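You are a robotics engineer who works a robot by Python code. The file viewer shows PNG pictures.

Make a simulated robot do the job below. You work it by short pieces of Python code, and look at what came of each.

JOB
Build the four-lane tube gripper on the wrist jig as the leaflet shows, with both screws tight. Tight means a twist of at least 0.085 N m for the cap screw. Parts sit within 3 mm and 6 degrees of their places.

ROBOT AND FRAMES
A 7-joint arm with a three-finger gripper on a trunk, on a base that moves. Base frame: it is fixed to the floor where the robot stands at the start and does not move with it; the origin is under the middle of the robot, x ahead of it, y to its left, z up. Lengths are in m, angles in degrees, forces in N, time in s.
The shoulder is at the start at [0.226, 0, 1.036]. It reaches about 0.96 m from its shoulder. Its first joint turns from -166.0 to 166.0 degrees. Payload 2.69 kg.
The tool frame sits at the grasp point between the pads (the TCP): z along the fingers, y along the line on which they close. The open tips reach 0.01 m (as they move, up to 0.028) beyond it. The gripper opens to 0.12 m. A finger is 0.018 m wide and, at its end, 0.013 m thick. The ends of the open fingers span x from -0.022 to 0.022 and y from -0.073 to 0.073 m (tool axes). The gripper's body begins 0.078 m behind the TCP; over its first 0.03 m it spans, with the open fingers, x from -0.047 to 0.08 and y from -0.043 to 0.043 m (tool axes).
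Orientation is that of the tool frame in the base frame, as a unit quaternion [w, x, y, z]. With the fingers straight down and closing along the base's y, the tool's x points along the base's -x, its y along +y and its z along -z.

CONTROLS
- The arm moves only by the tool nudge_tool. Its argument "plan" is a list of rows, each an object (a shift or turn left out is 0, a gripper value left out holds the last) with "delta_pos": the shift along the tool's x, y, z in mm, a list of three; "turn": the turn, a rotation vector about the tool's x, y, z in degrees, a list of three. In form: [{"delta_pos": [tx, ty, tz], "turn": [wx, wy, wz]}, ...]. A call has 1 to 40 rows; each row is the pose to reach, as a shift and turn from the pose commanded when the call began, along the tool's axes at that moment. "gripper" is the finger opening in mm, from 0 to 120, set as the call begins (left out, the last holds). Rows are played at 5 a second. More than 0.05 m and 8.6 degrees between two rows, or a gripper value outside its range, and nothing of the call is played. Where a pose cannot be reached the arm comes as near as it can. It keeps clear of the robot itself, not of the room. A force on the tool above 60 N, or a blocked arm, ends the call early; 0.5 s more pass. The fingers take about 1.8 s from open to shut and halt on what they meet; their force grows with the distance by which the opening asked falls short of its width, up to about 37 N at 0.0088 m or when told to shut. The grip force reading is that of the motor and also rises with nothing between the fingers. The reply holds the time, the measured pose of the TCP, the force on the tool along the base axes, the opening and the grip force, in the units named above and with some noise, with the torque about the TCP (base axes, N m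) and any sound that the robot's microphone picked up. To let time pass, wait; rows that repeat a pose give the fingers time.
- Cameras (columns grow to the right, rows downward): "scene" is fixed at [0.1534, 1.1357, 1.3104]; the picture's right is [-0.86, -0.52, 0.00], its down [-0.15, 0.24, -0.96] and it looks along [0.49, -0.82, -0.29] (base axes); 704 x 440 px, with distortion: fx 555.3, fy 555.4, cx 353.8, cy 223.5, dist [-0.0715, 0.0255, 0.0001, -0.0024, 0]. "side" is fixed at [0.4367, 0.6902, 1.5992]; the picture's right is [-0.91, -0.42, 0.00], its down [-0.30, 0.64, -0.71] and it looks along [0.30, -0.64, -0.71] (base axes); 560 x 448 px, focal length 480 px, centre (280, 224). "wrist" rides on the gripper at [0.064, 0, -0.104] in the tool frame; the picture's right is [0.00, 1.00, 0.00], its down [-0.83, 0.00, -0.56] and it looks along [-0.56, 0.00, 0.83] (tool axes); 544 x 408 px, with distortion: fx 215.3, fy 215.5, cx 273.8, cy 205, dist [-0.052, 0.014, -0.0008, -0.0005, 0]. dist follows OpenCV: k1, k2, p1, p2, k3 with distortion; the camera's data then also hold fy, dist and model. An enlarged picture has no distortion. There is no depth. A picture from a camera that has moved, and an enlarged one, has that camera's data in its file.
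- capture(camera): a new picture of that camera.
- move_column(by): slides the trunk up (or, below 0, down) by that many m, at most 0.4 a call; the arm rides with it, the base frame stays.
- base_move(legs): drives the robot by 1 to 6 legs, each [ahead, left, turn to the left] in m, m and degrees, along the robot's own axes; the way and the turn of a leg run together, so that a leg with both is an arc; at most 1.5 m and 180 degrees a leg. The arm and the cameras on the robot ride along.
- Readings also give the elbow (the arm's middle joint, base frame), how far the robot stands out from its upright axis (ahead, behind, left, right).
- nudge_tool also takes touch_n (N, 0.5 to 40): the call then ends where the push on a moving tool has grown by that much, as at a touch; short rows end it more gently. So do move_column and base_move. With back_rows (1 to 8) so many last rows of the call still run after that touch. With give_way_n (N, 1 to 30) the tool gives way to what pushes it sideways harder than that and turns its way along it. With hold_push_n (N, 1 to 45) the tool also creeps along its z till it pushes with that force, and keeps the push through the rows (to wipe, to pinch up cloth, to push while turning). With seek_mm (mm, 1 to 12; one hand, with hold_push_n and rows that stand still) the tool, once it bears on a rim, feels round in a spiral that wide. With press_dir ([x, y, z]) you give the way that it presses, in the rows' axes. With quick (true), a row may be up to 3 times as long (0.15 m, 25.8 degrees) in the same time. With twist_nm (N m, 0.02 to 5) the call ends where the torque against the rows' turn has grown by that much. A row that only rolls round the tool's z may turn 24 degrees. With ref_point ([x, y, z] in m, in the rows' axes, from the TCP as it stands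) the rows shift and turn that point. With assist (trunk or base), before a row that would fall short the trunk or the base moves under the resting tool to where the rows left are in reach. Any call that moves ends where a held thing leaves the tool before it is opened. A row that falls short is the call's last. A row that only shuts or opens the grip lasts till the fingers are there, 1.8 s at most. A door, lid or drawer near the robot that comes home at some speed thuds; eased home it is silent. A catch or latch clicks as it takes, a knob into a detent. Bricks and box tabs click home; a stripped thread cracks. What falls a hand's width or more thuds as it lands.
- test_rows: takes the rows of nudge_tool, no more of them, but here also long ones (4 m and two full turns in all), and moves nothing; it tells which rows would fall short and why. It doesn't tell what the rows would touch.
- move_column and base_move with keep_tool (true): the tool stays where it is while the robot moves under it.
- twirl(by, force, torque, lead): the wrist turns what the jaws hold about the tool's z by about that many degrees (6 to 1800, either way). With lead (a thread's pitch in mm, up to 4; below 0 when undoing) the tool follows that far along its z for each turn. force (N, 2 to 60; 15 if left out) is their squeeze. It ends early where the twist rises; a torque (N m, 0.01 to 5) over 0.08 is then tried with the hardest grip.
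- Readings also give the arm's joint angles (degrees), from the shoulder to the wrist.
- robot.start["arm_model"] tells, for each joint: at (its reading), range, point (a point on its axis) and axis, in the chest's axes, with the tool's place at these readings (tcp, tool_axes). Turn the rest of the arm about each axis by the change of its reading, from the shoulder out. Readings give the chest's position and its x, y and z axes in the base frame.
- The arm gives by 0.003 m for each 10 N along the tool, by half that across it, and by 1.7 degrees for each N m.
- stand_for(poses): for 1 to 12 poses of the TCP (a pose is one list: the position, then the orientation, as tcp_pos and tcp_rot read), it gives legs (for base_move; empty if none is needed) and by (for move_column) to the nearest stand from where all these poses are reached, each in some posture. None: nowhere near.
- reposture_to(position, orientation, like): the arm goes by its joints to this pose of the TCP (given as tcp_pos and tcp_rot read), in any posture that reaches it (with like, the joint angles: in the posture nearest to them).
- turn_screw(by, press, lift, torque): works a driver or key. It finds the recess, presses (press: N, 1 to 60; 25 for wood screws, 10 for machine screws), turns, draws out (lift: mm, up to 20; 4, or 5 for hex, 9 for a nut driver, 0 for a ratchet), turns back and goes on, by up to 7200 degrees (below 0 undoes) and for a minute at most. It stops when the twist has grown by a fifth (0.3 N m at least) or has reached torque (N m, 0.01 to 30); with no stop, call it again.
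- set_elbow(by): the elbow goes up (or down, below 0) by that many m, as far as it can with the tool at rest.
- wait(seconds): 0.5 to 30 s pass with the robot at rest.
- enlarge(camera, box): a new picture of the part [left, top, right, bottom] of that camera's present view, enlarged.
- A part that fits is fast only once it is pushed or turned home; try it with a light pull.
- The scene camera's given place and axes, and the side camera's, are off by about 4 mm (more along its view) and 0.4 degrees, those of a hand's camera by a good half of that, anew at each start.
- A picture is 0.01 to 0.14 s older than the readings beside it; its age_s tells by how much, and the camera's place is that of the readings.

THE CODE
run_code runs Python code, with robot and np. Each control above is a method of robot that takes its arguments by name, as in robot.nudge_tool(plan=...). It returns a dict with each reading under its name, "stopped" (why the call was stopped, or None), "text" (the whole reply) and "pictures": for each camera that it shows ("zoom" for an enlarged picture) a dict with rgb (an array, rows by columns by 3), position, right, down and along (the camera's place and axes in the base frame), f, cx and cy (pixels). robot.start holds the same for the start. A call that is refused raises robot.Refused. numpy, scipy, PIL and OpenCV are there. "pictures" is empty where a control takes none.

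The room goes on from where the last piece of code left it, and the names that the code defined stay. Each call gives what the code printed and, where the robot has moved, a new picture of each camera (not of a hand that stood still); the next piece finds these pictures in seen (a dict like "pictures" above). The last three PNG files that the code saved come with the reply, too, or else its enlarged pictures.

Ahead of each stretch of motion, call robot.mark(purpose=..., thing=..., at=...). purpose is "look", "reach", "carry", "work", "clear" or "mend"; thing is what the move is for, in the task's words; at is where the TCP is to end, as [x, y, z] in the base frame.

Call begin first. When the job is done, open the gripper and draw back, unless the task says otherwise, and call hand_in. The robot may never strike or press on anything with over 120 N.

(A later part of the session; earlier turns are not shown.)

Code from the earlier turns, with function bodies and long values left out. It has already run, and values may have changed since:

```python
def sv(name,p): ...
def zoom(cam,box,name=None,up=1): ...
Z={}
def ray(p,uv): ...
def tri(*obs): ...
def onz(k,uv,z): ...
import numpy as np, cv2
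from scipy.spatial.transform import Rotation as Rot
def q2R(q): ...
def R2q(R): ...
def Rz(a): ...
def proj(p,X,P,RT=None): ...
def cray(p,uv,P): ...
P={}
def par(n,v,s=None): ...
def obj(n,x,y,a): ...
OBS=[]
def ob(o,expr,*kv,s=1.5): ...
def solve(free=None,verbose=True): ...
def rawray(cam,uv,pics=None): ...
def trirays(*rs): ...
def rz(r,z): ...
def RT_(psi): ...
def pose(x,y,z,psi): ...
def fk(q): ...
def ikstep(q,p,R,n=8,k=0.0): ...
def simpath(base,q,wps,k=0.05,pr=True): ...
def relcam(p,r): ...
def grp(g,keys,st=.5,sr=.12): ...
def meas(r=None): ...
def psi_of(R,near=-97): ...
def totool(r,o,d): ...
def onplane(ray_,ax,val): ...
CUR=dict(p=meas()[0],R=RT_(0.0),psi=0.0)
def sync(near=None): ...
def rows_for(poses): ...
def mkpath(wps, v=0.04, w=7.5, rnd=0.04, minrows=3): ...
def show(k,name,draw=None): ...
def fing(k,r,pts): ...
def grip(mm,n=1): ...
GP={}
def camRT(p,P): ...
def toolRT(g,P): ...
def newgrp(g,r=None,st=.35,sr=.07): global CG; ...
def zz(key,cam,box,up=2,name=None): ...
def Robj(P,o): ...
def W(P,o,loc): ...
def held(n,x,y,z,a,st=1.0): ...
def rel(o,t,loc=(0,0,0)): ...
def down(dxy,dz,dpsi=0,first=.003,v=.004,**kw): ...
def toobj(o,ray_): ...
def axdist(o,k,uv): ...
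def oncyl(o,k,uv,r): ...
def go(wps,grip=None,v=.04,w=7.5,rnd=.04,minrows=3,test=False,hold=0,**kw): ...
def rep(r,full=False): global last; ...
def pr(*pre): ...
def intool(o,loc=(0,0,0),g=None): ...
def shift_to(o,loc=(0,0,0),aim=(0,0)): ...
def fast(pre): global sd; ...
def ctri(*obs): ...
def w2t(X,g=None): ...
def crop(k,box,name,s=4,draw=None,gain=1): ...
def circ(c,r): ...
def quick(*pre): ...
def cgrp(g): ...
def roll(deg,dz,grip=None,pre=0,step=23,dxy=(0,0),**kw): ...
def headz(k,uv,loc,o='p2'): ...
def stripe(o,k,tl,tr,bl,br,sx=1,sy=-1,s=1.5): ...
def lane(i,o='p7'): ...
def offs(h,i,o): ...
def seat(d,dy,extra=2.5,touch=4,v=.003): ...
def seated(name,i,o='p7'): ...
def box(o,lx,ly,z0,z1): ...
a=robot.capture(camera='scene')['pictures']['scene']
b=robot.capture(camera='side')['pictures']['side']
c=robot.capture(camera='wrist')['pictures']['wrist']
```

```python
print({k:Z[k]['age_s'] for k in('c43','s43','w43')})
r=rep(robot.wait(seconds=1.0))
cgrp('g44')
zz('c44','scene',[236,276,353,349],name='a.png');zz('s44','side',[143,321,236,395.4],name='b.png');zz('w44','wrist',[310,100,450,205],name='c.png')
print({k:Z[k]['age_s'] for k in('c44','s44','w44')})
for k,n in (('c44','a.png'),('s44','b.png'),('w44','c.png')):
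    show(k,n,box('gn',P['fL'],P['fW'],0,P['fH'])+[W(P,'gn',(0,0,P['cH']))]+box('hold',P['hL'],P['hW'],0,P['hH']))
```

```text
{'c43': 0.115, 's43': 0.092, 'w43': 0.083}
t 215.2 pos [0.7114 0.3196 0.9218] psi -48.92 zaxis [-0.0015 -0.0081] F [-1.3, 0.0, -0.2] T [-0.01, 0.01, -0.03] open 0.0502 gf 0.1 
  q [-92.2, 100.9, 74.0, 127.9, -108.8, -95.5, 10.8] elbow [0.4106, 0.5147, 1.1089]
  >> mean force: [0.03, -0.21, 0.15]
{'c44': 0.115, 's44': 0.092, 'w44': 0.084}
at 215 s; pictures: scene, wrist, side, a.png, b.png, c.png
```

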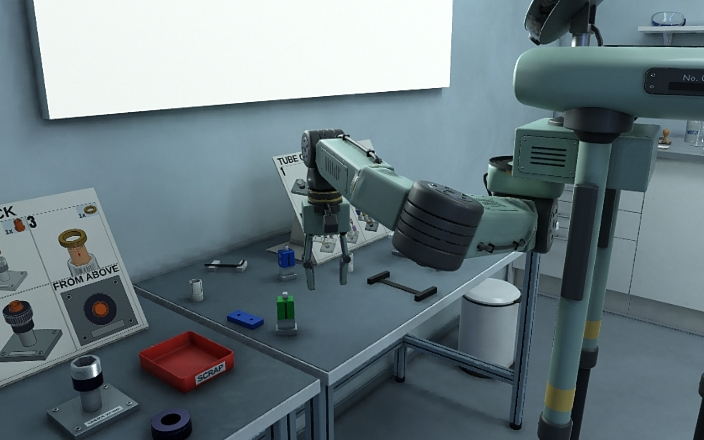

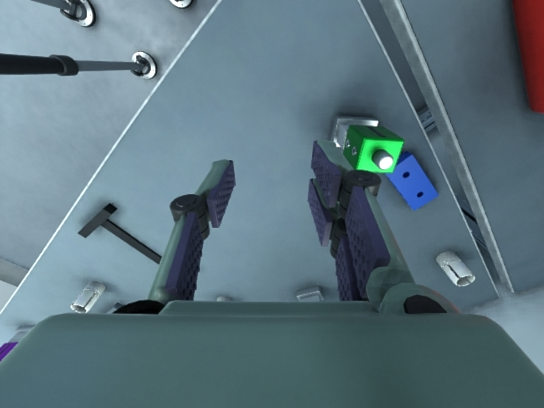

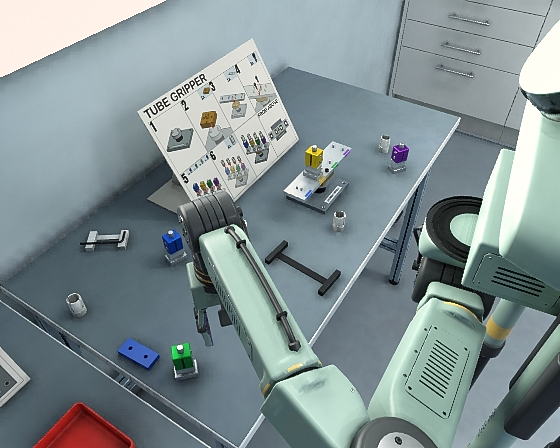

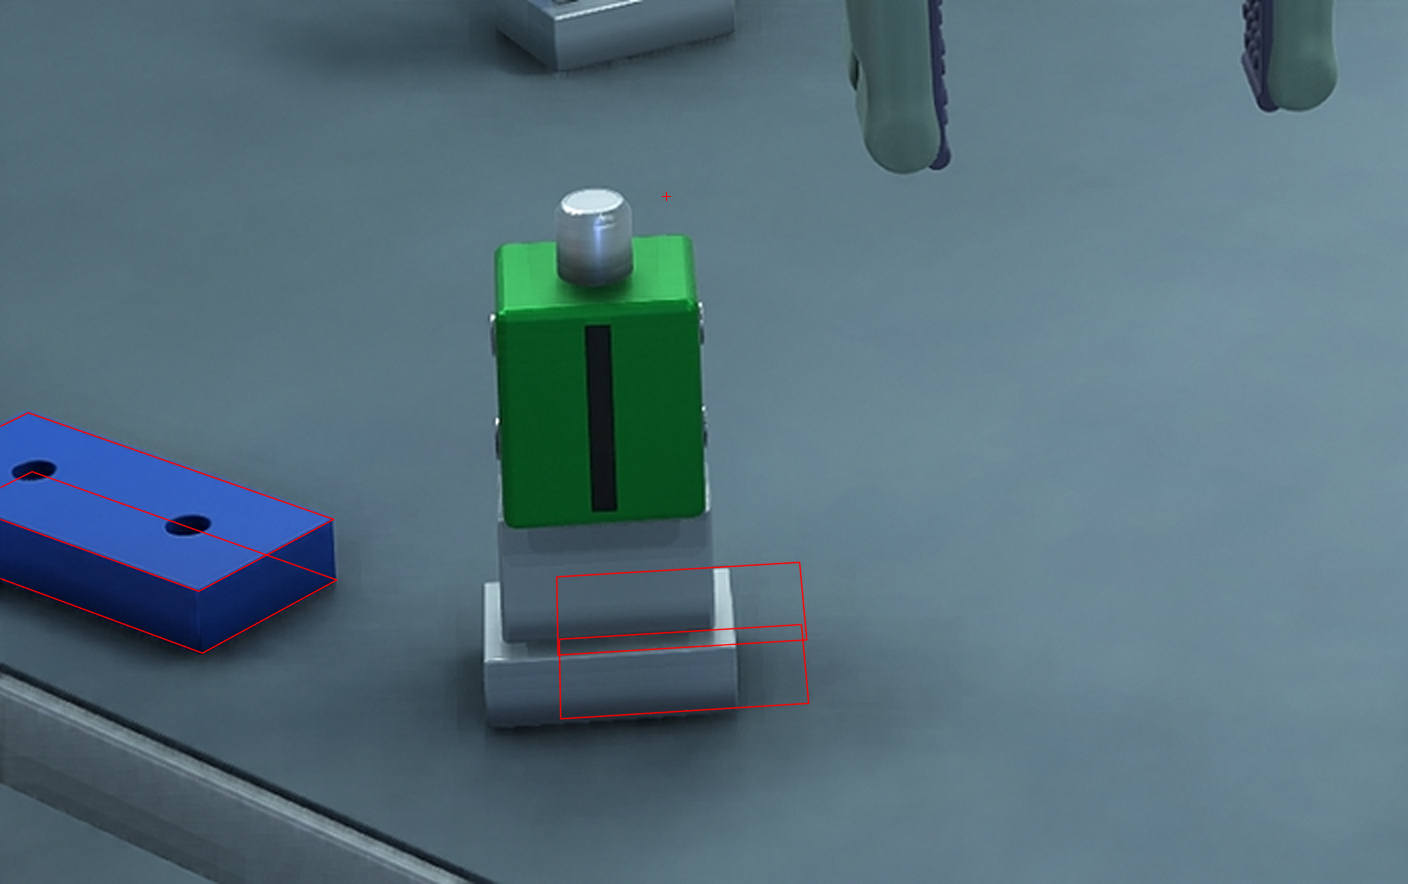

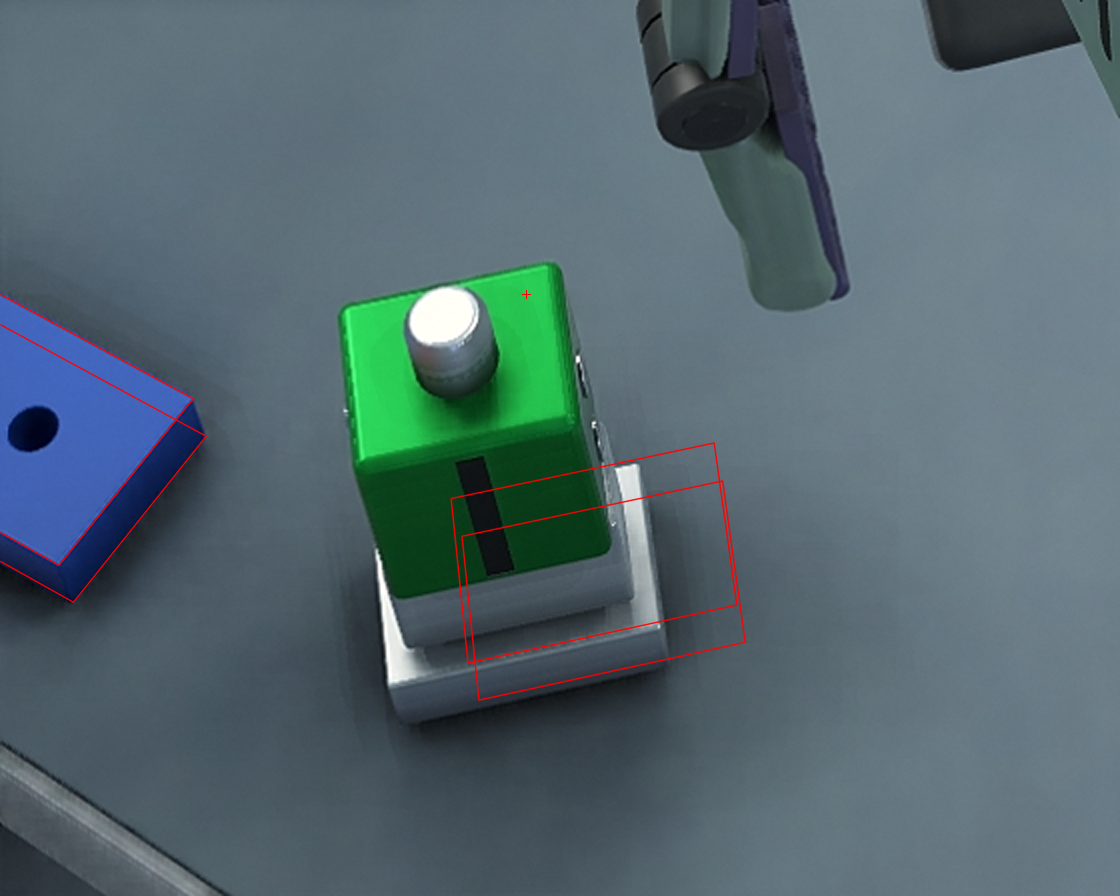

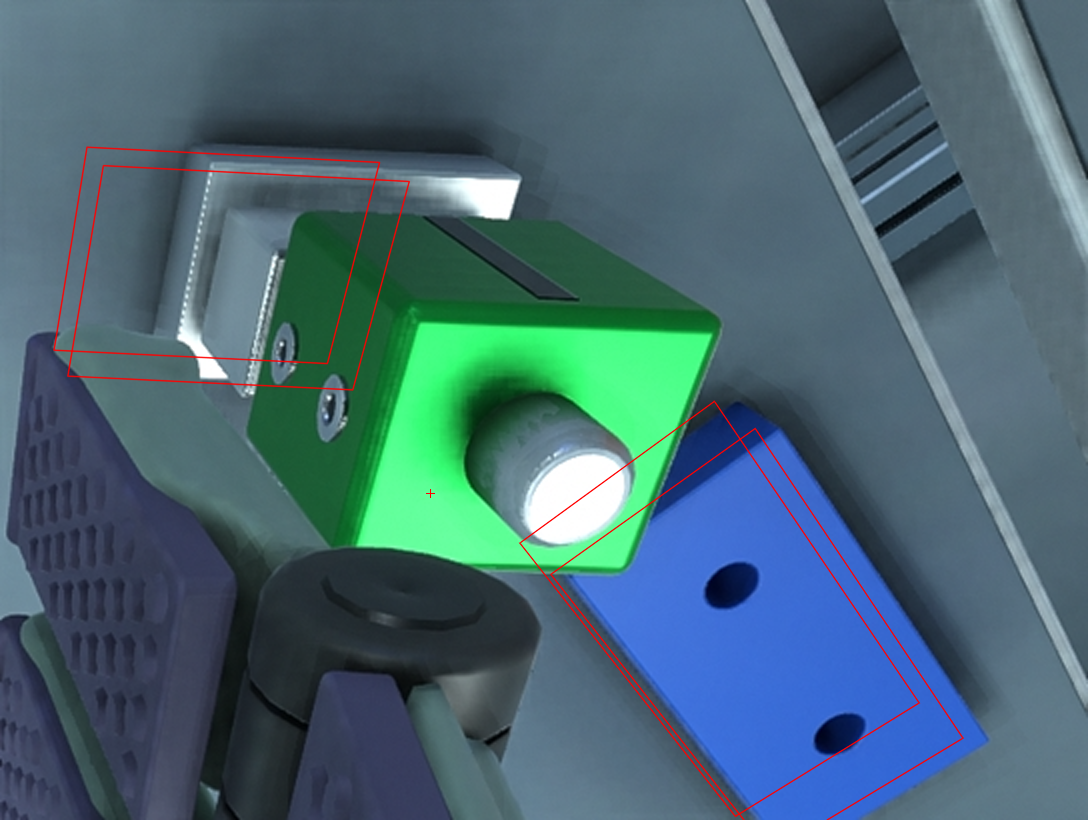

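```python
newgrp('g44',st=1.0,sr=.4);GP['g44']=(CUR['p'].copy(),CUR['R'].copy())
stripe('gn','c44',(585,326),(610,325),(592,511),(617,510))
ob('gn','(-fL,-fW,fH)',('c44',(485,661)),('s44',(388,684)));ob('gn','(fL,-fW,fH)',('c44',(737,645)),('s44',(661,627)))
ob('gn','(-fL,fW,fH)',('c44',(484,583)));ob('gn','(fL,fW,fH)',('c44',(729,569)),('s44',(639,464)))
ob('gn','(0,0,cH)',('c44',(593,202)),('s44',(443,315)),('w44',(577,498)))
stripe('gn','s44',(456,462),(484,457),(486,576),(513,571))
stripe('gn','w44',(541,298),(579,299),(423,217),(457,219),sx=-1)
ob('gn','(fL,-fW,fH)',('w44',(209,161)));ob('gn','(-fL,-fW,fH)',('w44',(521,177)))
ob('hold','(hS,0,hH)',('w44',(732,585)));ob('hold','(-hS,0,hH)',('w44',(840,734)));ob('hold','(-hL,-hW,hH)',('w44',(988,740)),s=2);ob('hold','(hL,-hW,hH)',('w44',(780,429)),s=2)
quick('gn_','g44_')
for k,n in (('c44','a.png'),('s44','b.png'),('w44','c.png')):
    show(k,n,box('gn',P['fL'],P['fW'],0,P['fH'])+[W(P,'gn',(0,0,P['cH']))]+box('hold',P['hL'],P['hW'],0,P['hH']))
```

```text
rms 0.6827229895267017
gn_x=770.09(0.07)  gn_y=373.54(0.07)  gn_a=-141.26(0.20)  g44_t0=-0.80(0.28)  g44_r0=-0.37(0.11)  g44_t1=-0.54(0.19)  g44_r1=0.11(0.09)  g44_t2=-2.03(0.52)  g44_r2=-0.25(0.08)
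at 215 s; pictures: a.png, b.png, c.png
```

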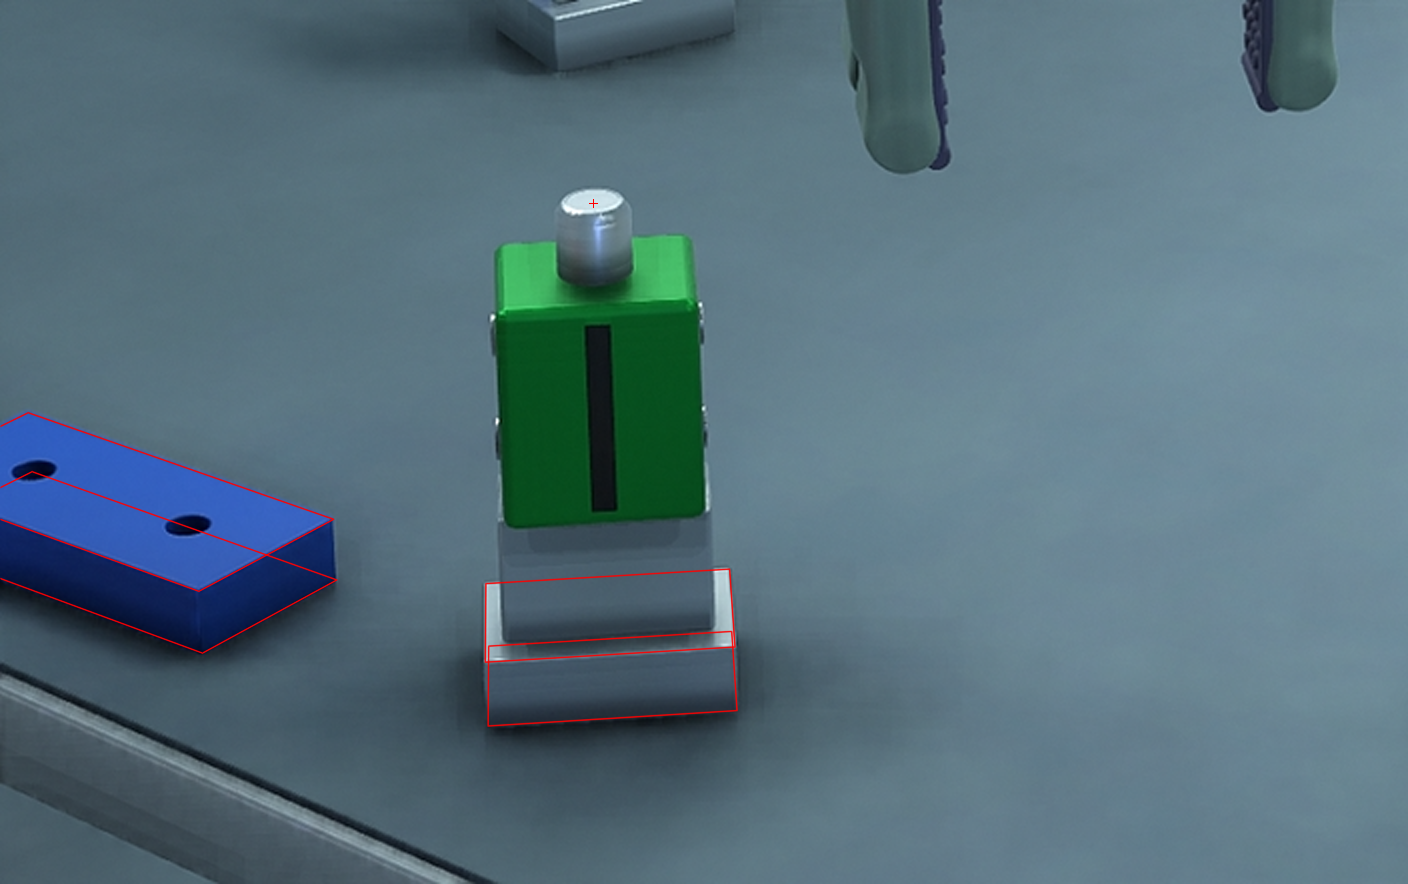

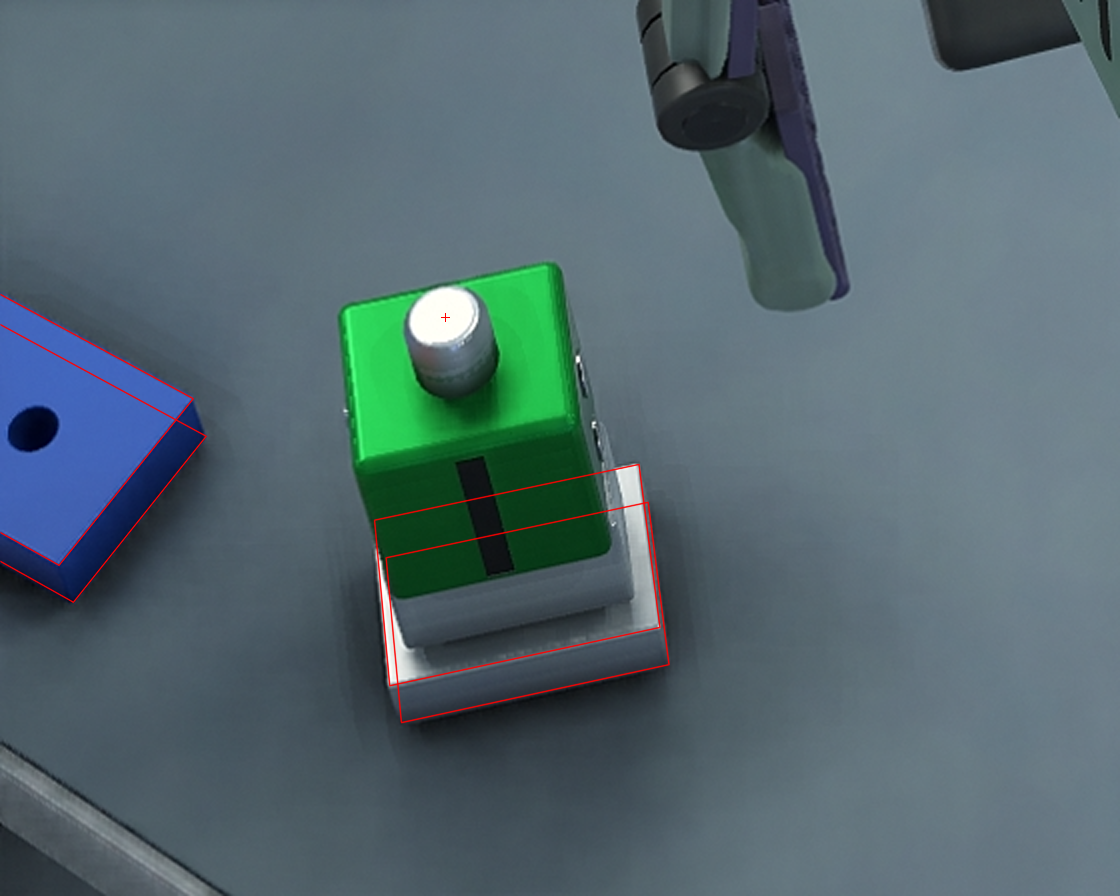

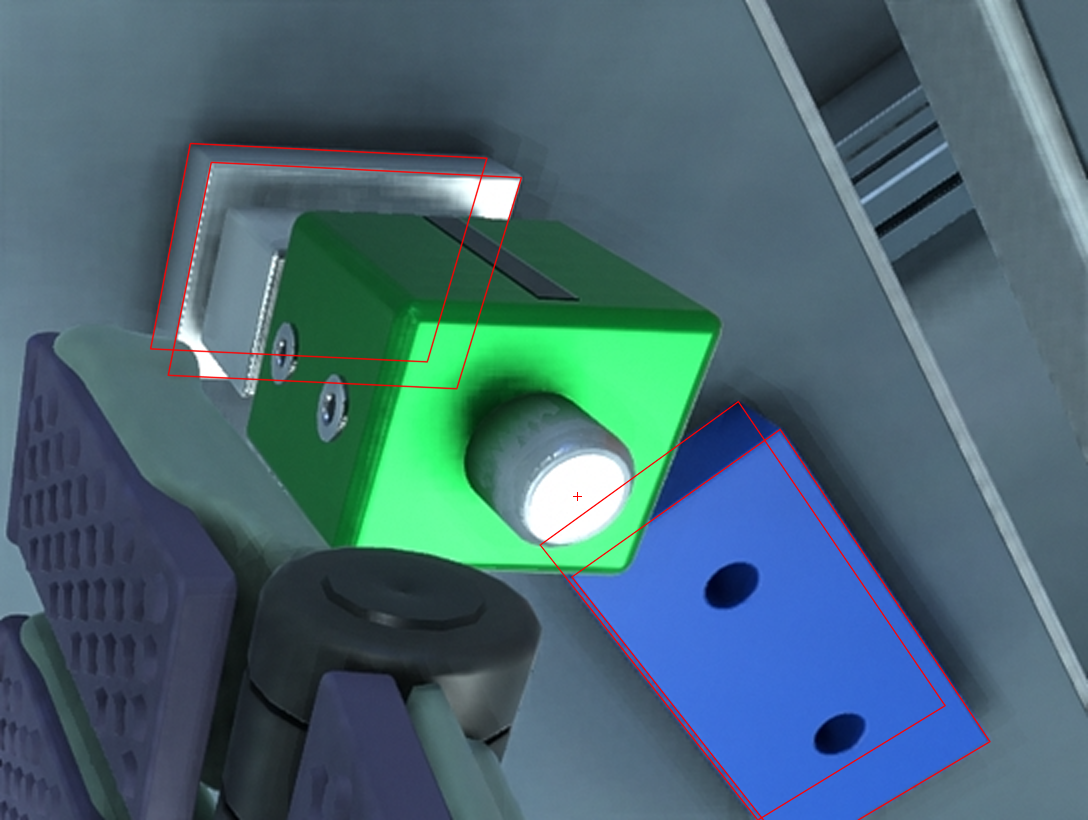

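```python
ps=P['gn_a']+90
T=np.array([P['gn_x'],P['gn_y']])*1e-3-(RT_(ps)@[-.0005,.0002,0])[:2]+[.0006,.0003]
robot.mark(purpose='reach',thing='green cylinder',at=[T[0],T[1],.874])
p=CUR['p']
r=go([((p[0]+T[0])/2,(p[1]+T[1])/2,.927,(CUR['psi']+ps)/2),(T[0],T[1],.924,ps)],v=.025,rnd=.03)
newgrp('g45',st=1.0,sr=.3);GP['g45']=(CUR['p'].copy(),CUR['R'].copy())
zz('w45','wrist',[205,90,345,195],name='a.png');zz('c45','scene',[236,276,353,349],name='b.png')
for k,n in (('w45','a.png'),('c45','b.png')):
    show(k,n,box('gn',P['fL'],P['fW'],0,P['fH'])+[W(P,'gn',(0,0,P['cH']))])
```

```text
t 216.6 pos [0.7696 0.3731 0.9223] psi -50.93 zaxis [-0.008  -0.0028] F [-0.5, 0.2, 0.8] T [0.01, 0.01, 0.02] open 0.0502 gf 0.0 
  q [-87.4, 100.3, 77.5, 113.3, -104.9, -97.5, 22.9] elbow [0.4406, 0.5104, 1.1048]
  rows 6 cmd [0.7702 0.3741 0.924 ] -51.26 meas-cmd mm [-0.6259 -1.008  -1.7   ]
at 217 s; pictures: scene, wrist, side, a.png, b.png
```

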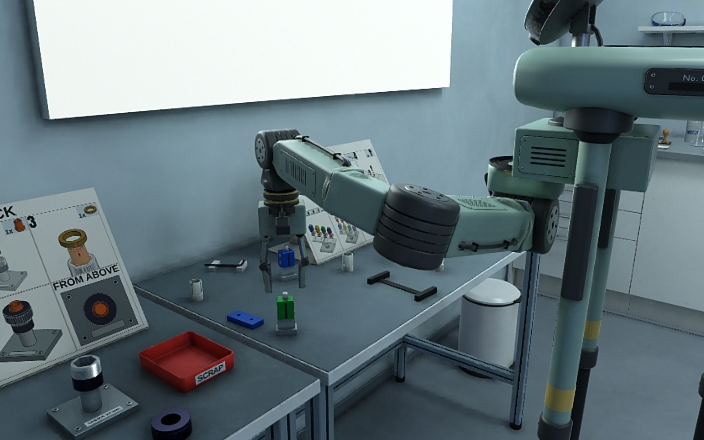

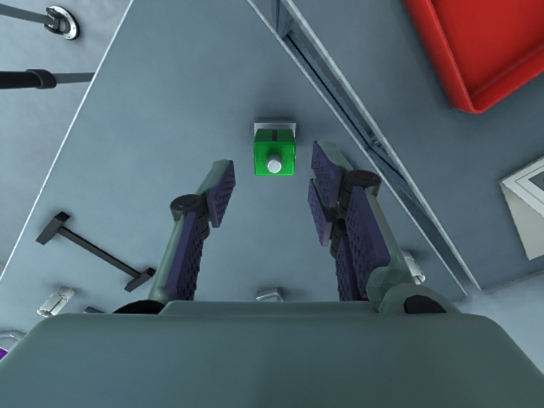

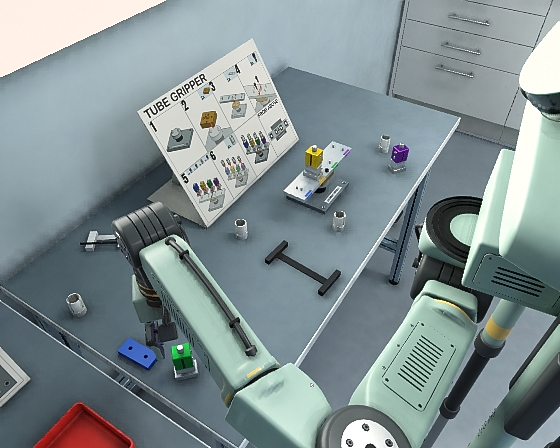

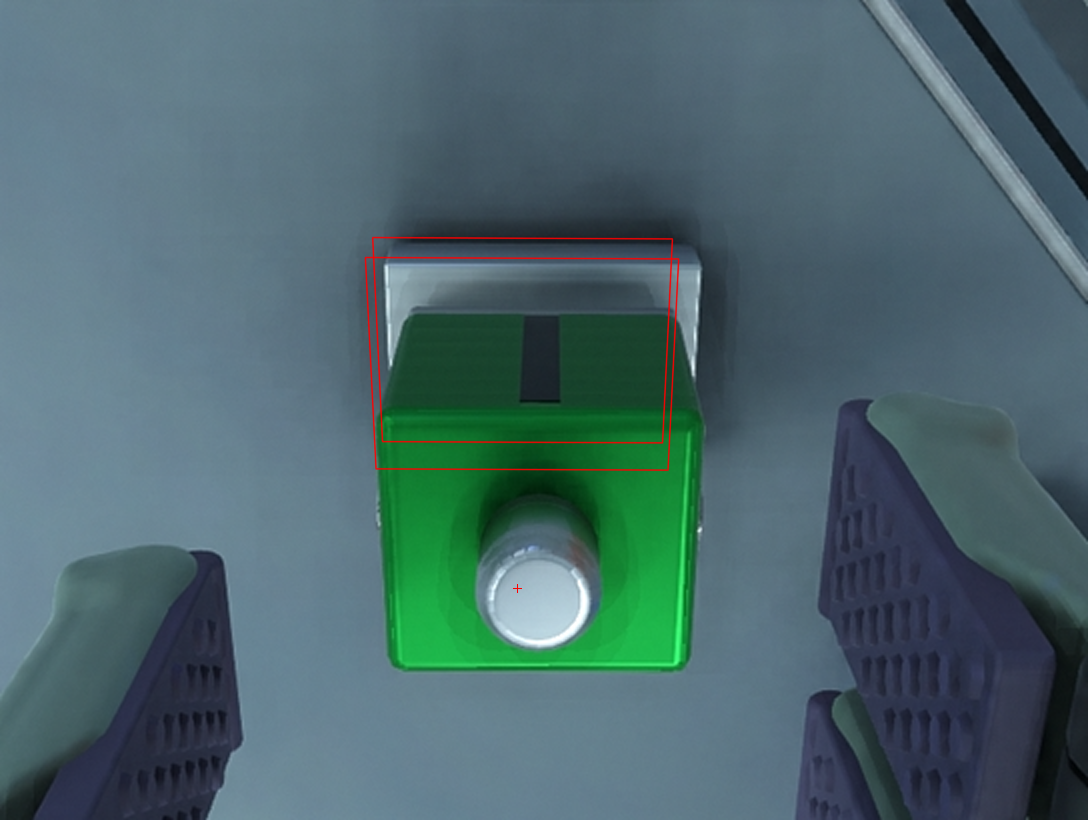

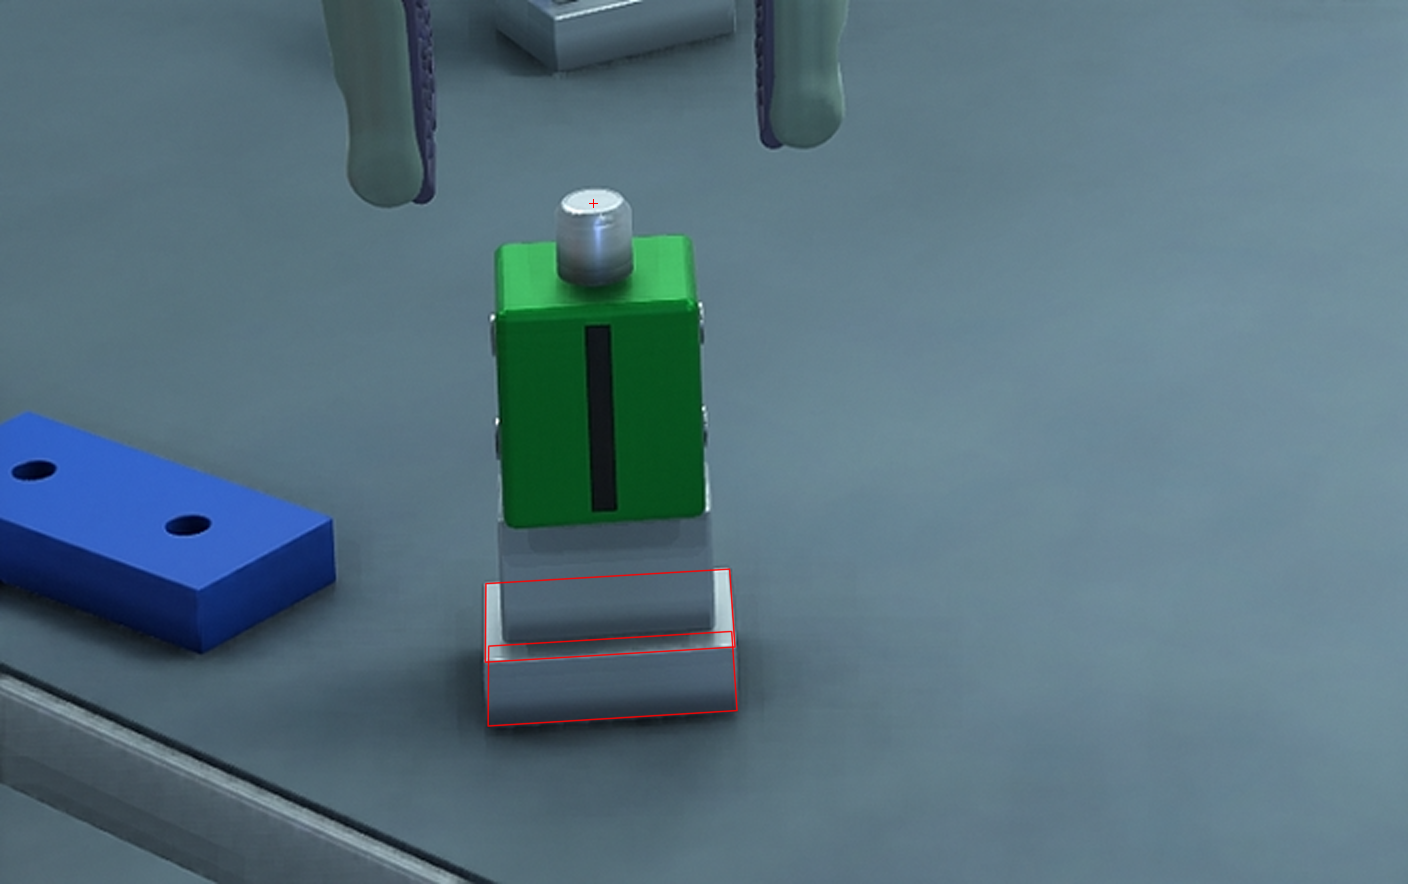

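```python
stripe('gn','w45',(520,402),(560,402),(524,317),(559,317),sx=-1)
ob('gn','(fL,-fW,fH)',('w45',(385,263)));ob('gn','(-fL,-fW,fH)',('w45',(701,264)));ob('gn','(0,0,cH)',('w45',(538,600)))
quick('gn_','g44_','g45_')
print(intool('gn',(0,0,60)),shift_to('gn',(0,0,60),aim=(-.5,.2)))
```

```text
rms 0.6851940549894041
gn_x=770.10(0.07)  gn_y=373.55(0.07)  gn_a=-141.24(0.19)  g44_t0=-0.79(0.28)  g44_r0=-0.37(0.11)  g44_t1=-0.54(0.19)  g44_r1=0.11(0.09)  g44_t2=-2.02(0.52)  g44_r2=-0.25(0.08)  g45_t0=-1.77(0.28)  g45_r0=-0.36(0.15)  g45_t1=-0.51(0.32)  g45_r1=0.33(0.14)  g45_t2=-1.10(0.78)  g45_r2=-0.03(0.24)
(array([-0.9897,  1.78  , 62.9011]), np.float64(-51.28282213377149)) [0.0015 0.0006]
at 217 s; pictures: none, as the robot has not moved
```

```python
def fold(t,r):
    CUR['p']=CUR['p']+np.array(t)*1e-3;CUR['R']=Rot.from_rotvec(np.radians(r)).as_matrix()@CUR['R']
fold((-1.5,-.5,-1.5),(-.35,.22,0))
ps=P['gn_a']+90
T=np.array([P['gn_x'],P['gn_y']])*1e-3-(RT_(ps)@[-.0005,.0002,0])[:2]
print(T,CUR['p'])
r=go([(T[0],T[1],.900,ps),(T[0],T[1],.8725,ps)],v=.014,rnd=.01)
r=grip(20)
cgrp('g46');zz('w46','wrist',[205,110,345,215],name='a.png');zz('c46','scene',[236,276,353,349],name='b.png')
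```

```text
[0.7696 0.3738] [0.7687 0.3736 0.9225]
t 218.4 pos [0.7703 0.3732 0.8708] psi -51.08 zaxis [0. 0.] F [-1.0, 0.1, -1.0] T [-0.02, -0.01, -0.01] open 0.0502 gf 0.1 
  q [-87.8, 96.5, 82.6, 116.0, -99.0, -93.7, 22.1] elbow [0.4411, 0.5162, 1.0786]
  rows 7 cmd [0.7696 0.3738 0.8725] -51.24 meas-cmd mm [ 0.6668 -0.6099 -1.7   ]
t 219.4 pos [0.7702 0.3732 0.8708] psi -51.08 zaxis [0.0009 0.0018] F [-0.3, -0.3, -0.2] T [0.03, -0.02, -0.03] open 0.032 gf 35.7 
  q [-87.8, 96.5, 82.6, 116.0, -98.9, -93.7, 22.1] elbow [0.4411, 0.5162, 1.0786]
  >> mean force: [0.02, -0.14, 0.19]
at 219 s; pictures: scene, wrist, side, a.png, b.png
```

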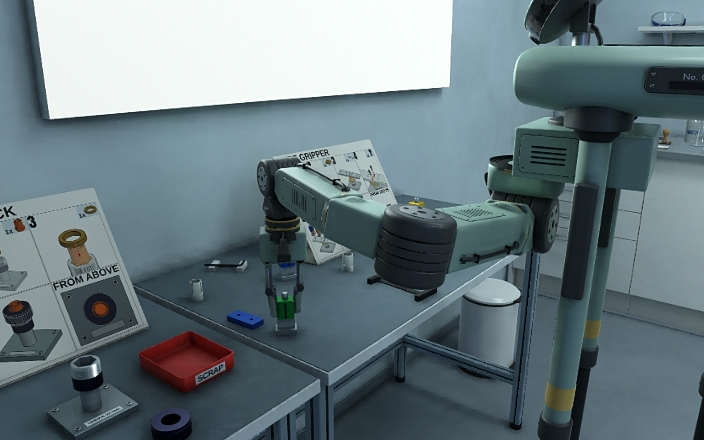

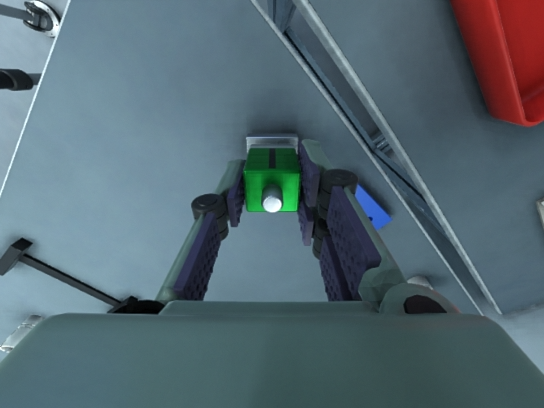

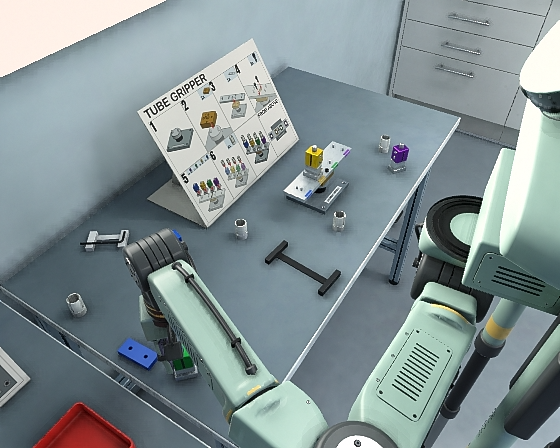

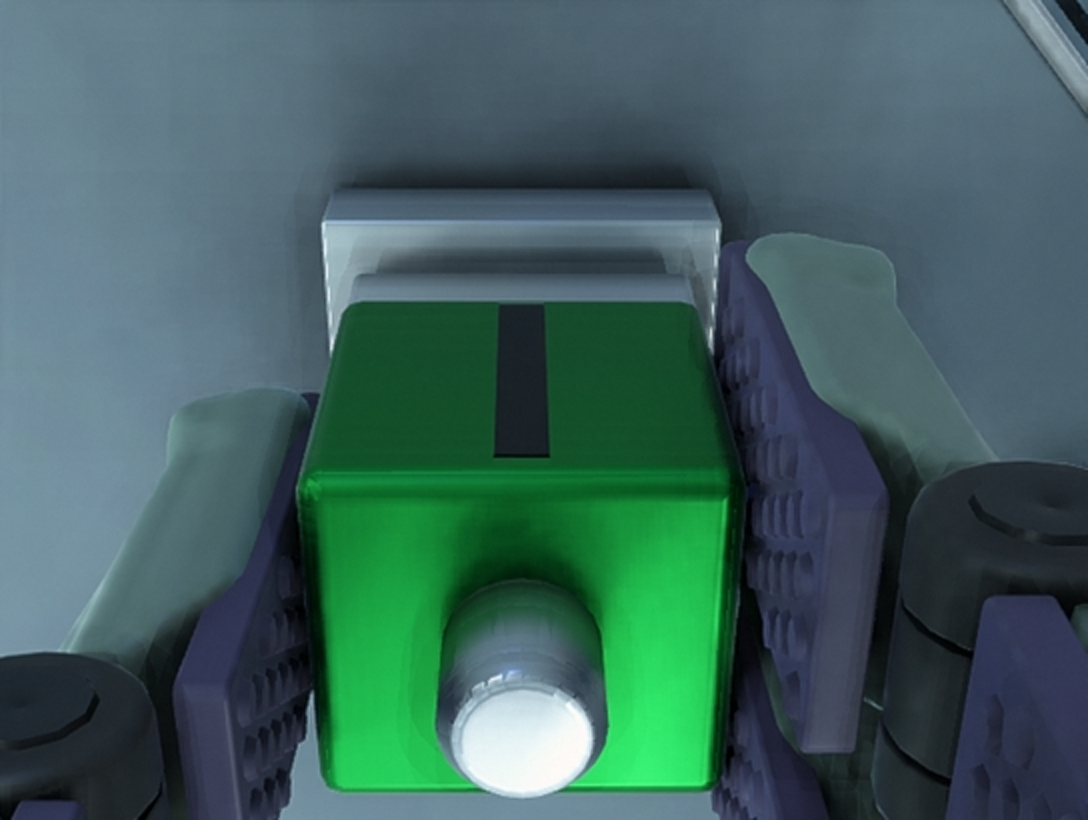

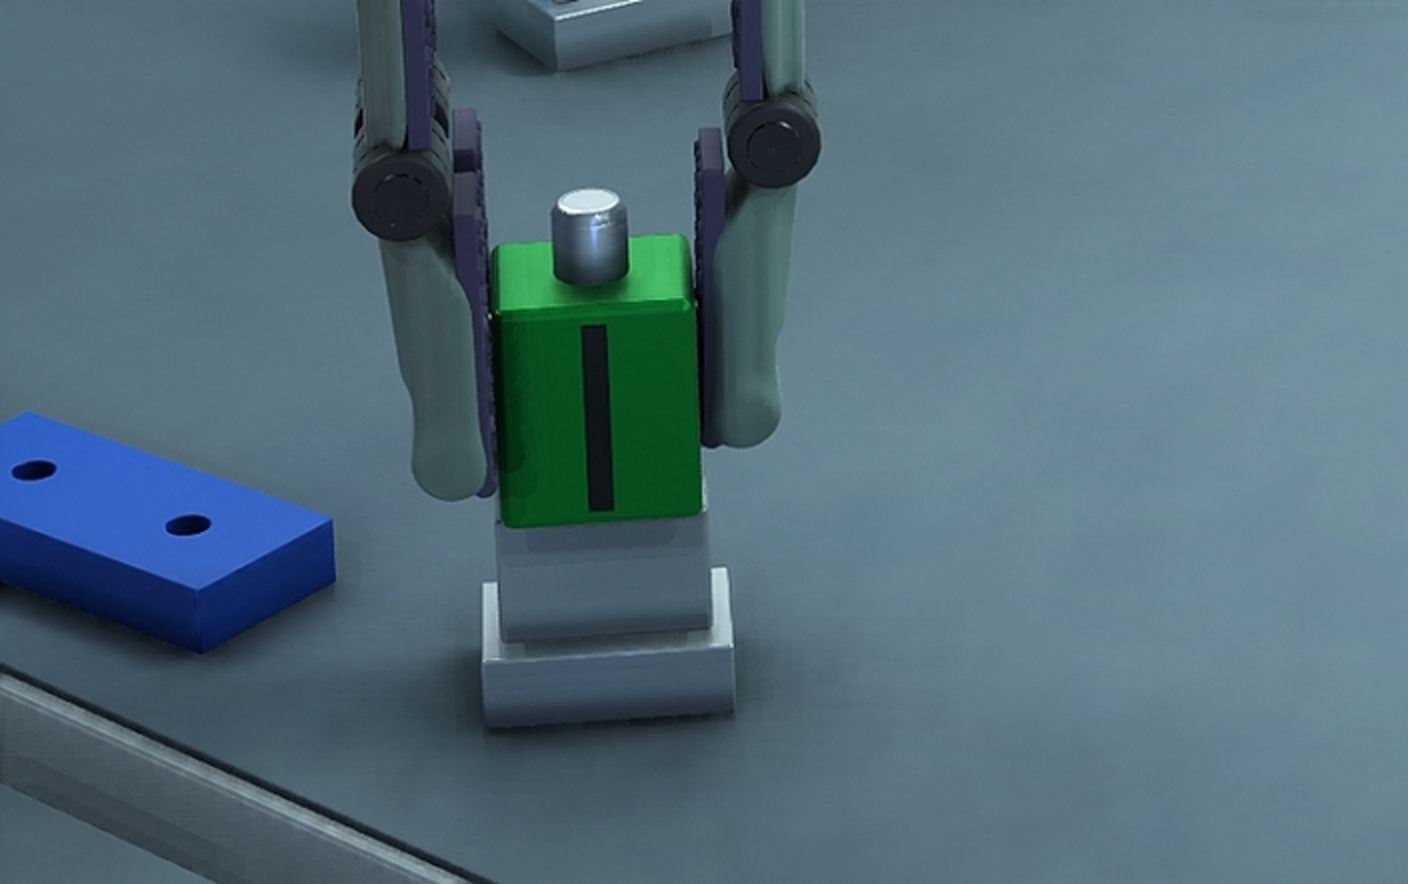

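```python
ps=P['p7_a'];L=lane(2)
T=L-RT_(ps)@[-.0005,.0002,0];zs=.8725+(L[2]-.8)
print(T,zs)
robot.mark(purpose='carry',thing='green cylinder',at=[T[0],T[1],zs])
p=CUR['p']
r=go([(p[0],p[1],.915,CUR['psi']),(.755,.10,1.03,-78),(.746,-.11,1.052,-93),(T[0],T[1],1.05,ps),(T[0],T[1],.99,ps),(T[0],T[1],zs+.014,ps)],v=.04,rnd=.03,hold=1)
def look4(n):
    newgrp('g%d'%n,st=.8,sr=.2);GP['g%d'%n]=(CUR['p'].copy(),CUR['R'].copy())
    zz('w%d'%n,'wrist',[205,110,345,215]);zz('v%d'%n,'wrist',[185,20,365,215],name='a.png');zz('c%d'%n,'scene',[365,175,482,248],name='b.png');zz('s%d'%n,'side',[272,120,365,194.4],name='c.png')
look4(47)
```

```text
[ 0.7376 -0.2173  0.8753] 0.9478476046376908
t 224.2 pos [ 0.7399 -0.2168  0.96  ] psi -97.38 zaxis [ 0.0028 -0.0002] F [0.2, -0.2, -0.9] T [0.03, 0.01, 0.01] open 0.032 gf 36.8 
  q [-2.8, 110.6, 84.5, 94.5, -110.9, -93.6, 4.1] elbow [0.7278, 0.1448, 1.1604]
  rows 22 cmd [ 0.7376 -0.2173  0.9618] -97.62 meas-cmd mm [ 2.2983  0.4902 -1.8476]
at 224 s; pictures: scene, wrist, side, a.png, b.png, c.png
```

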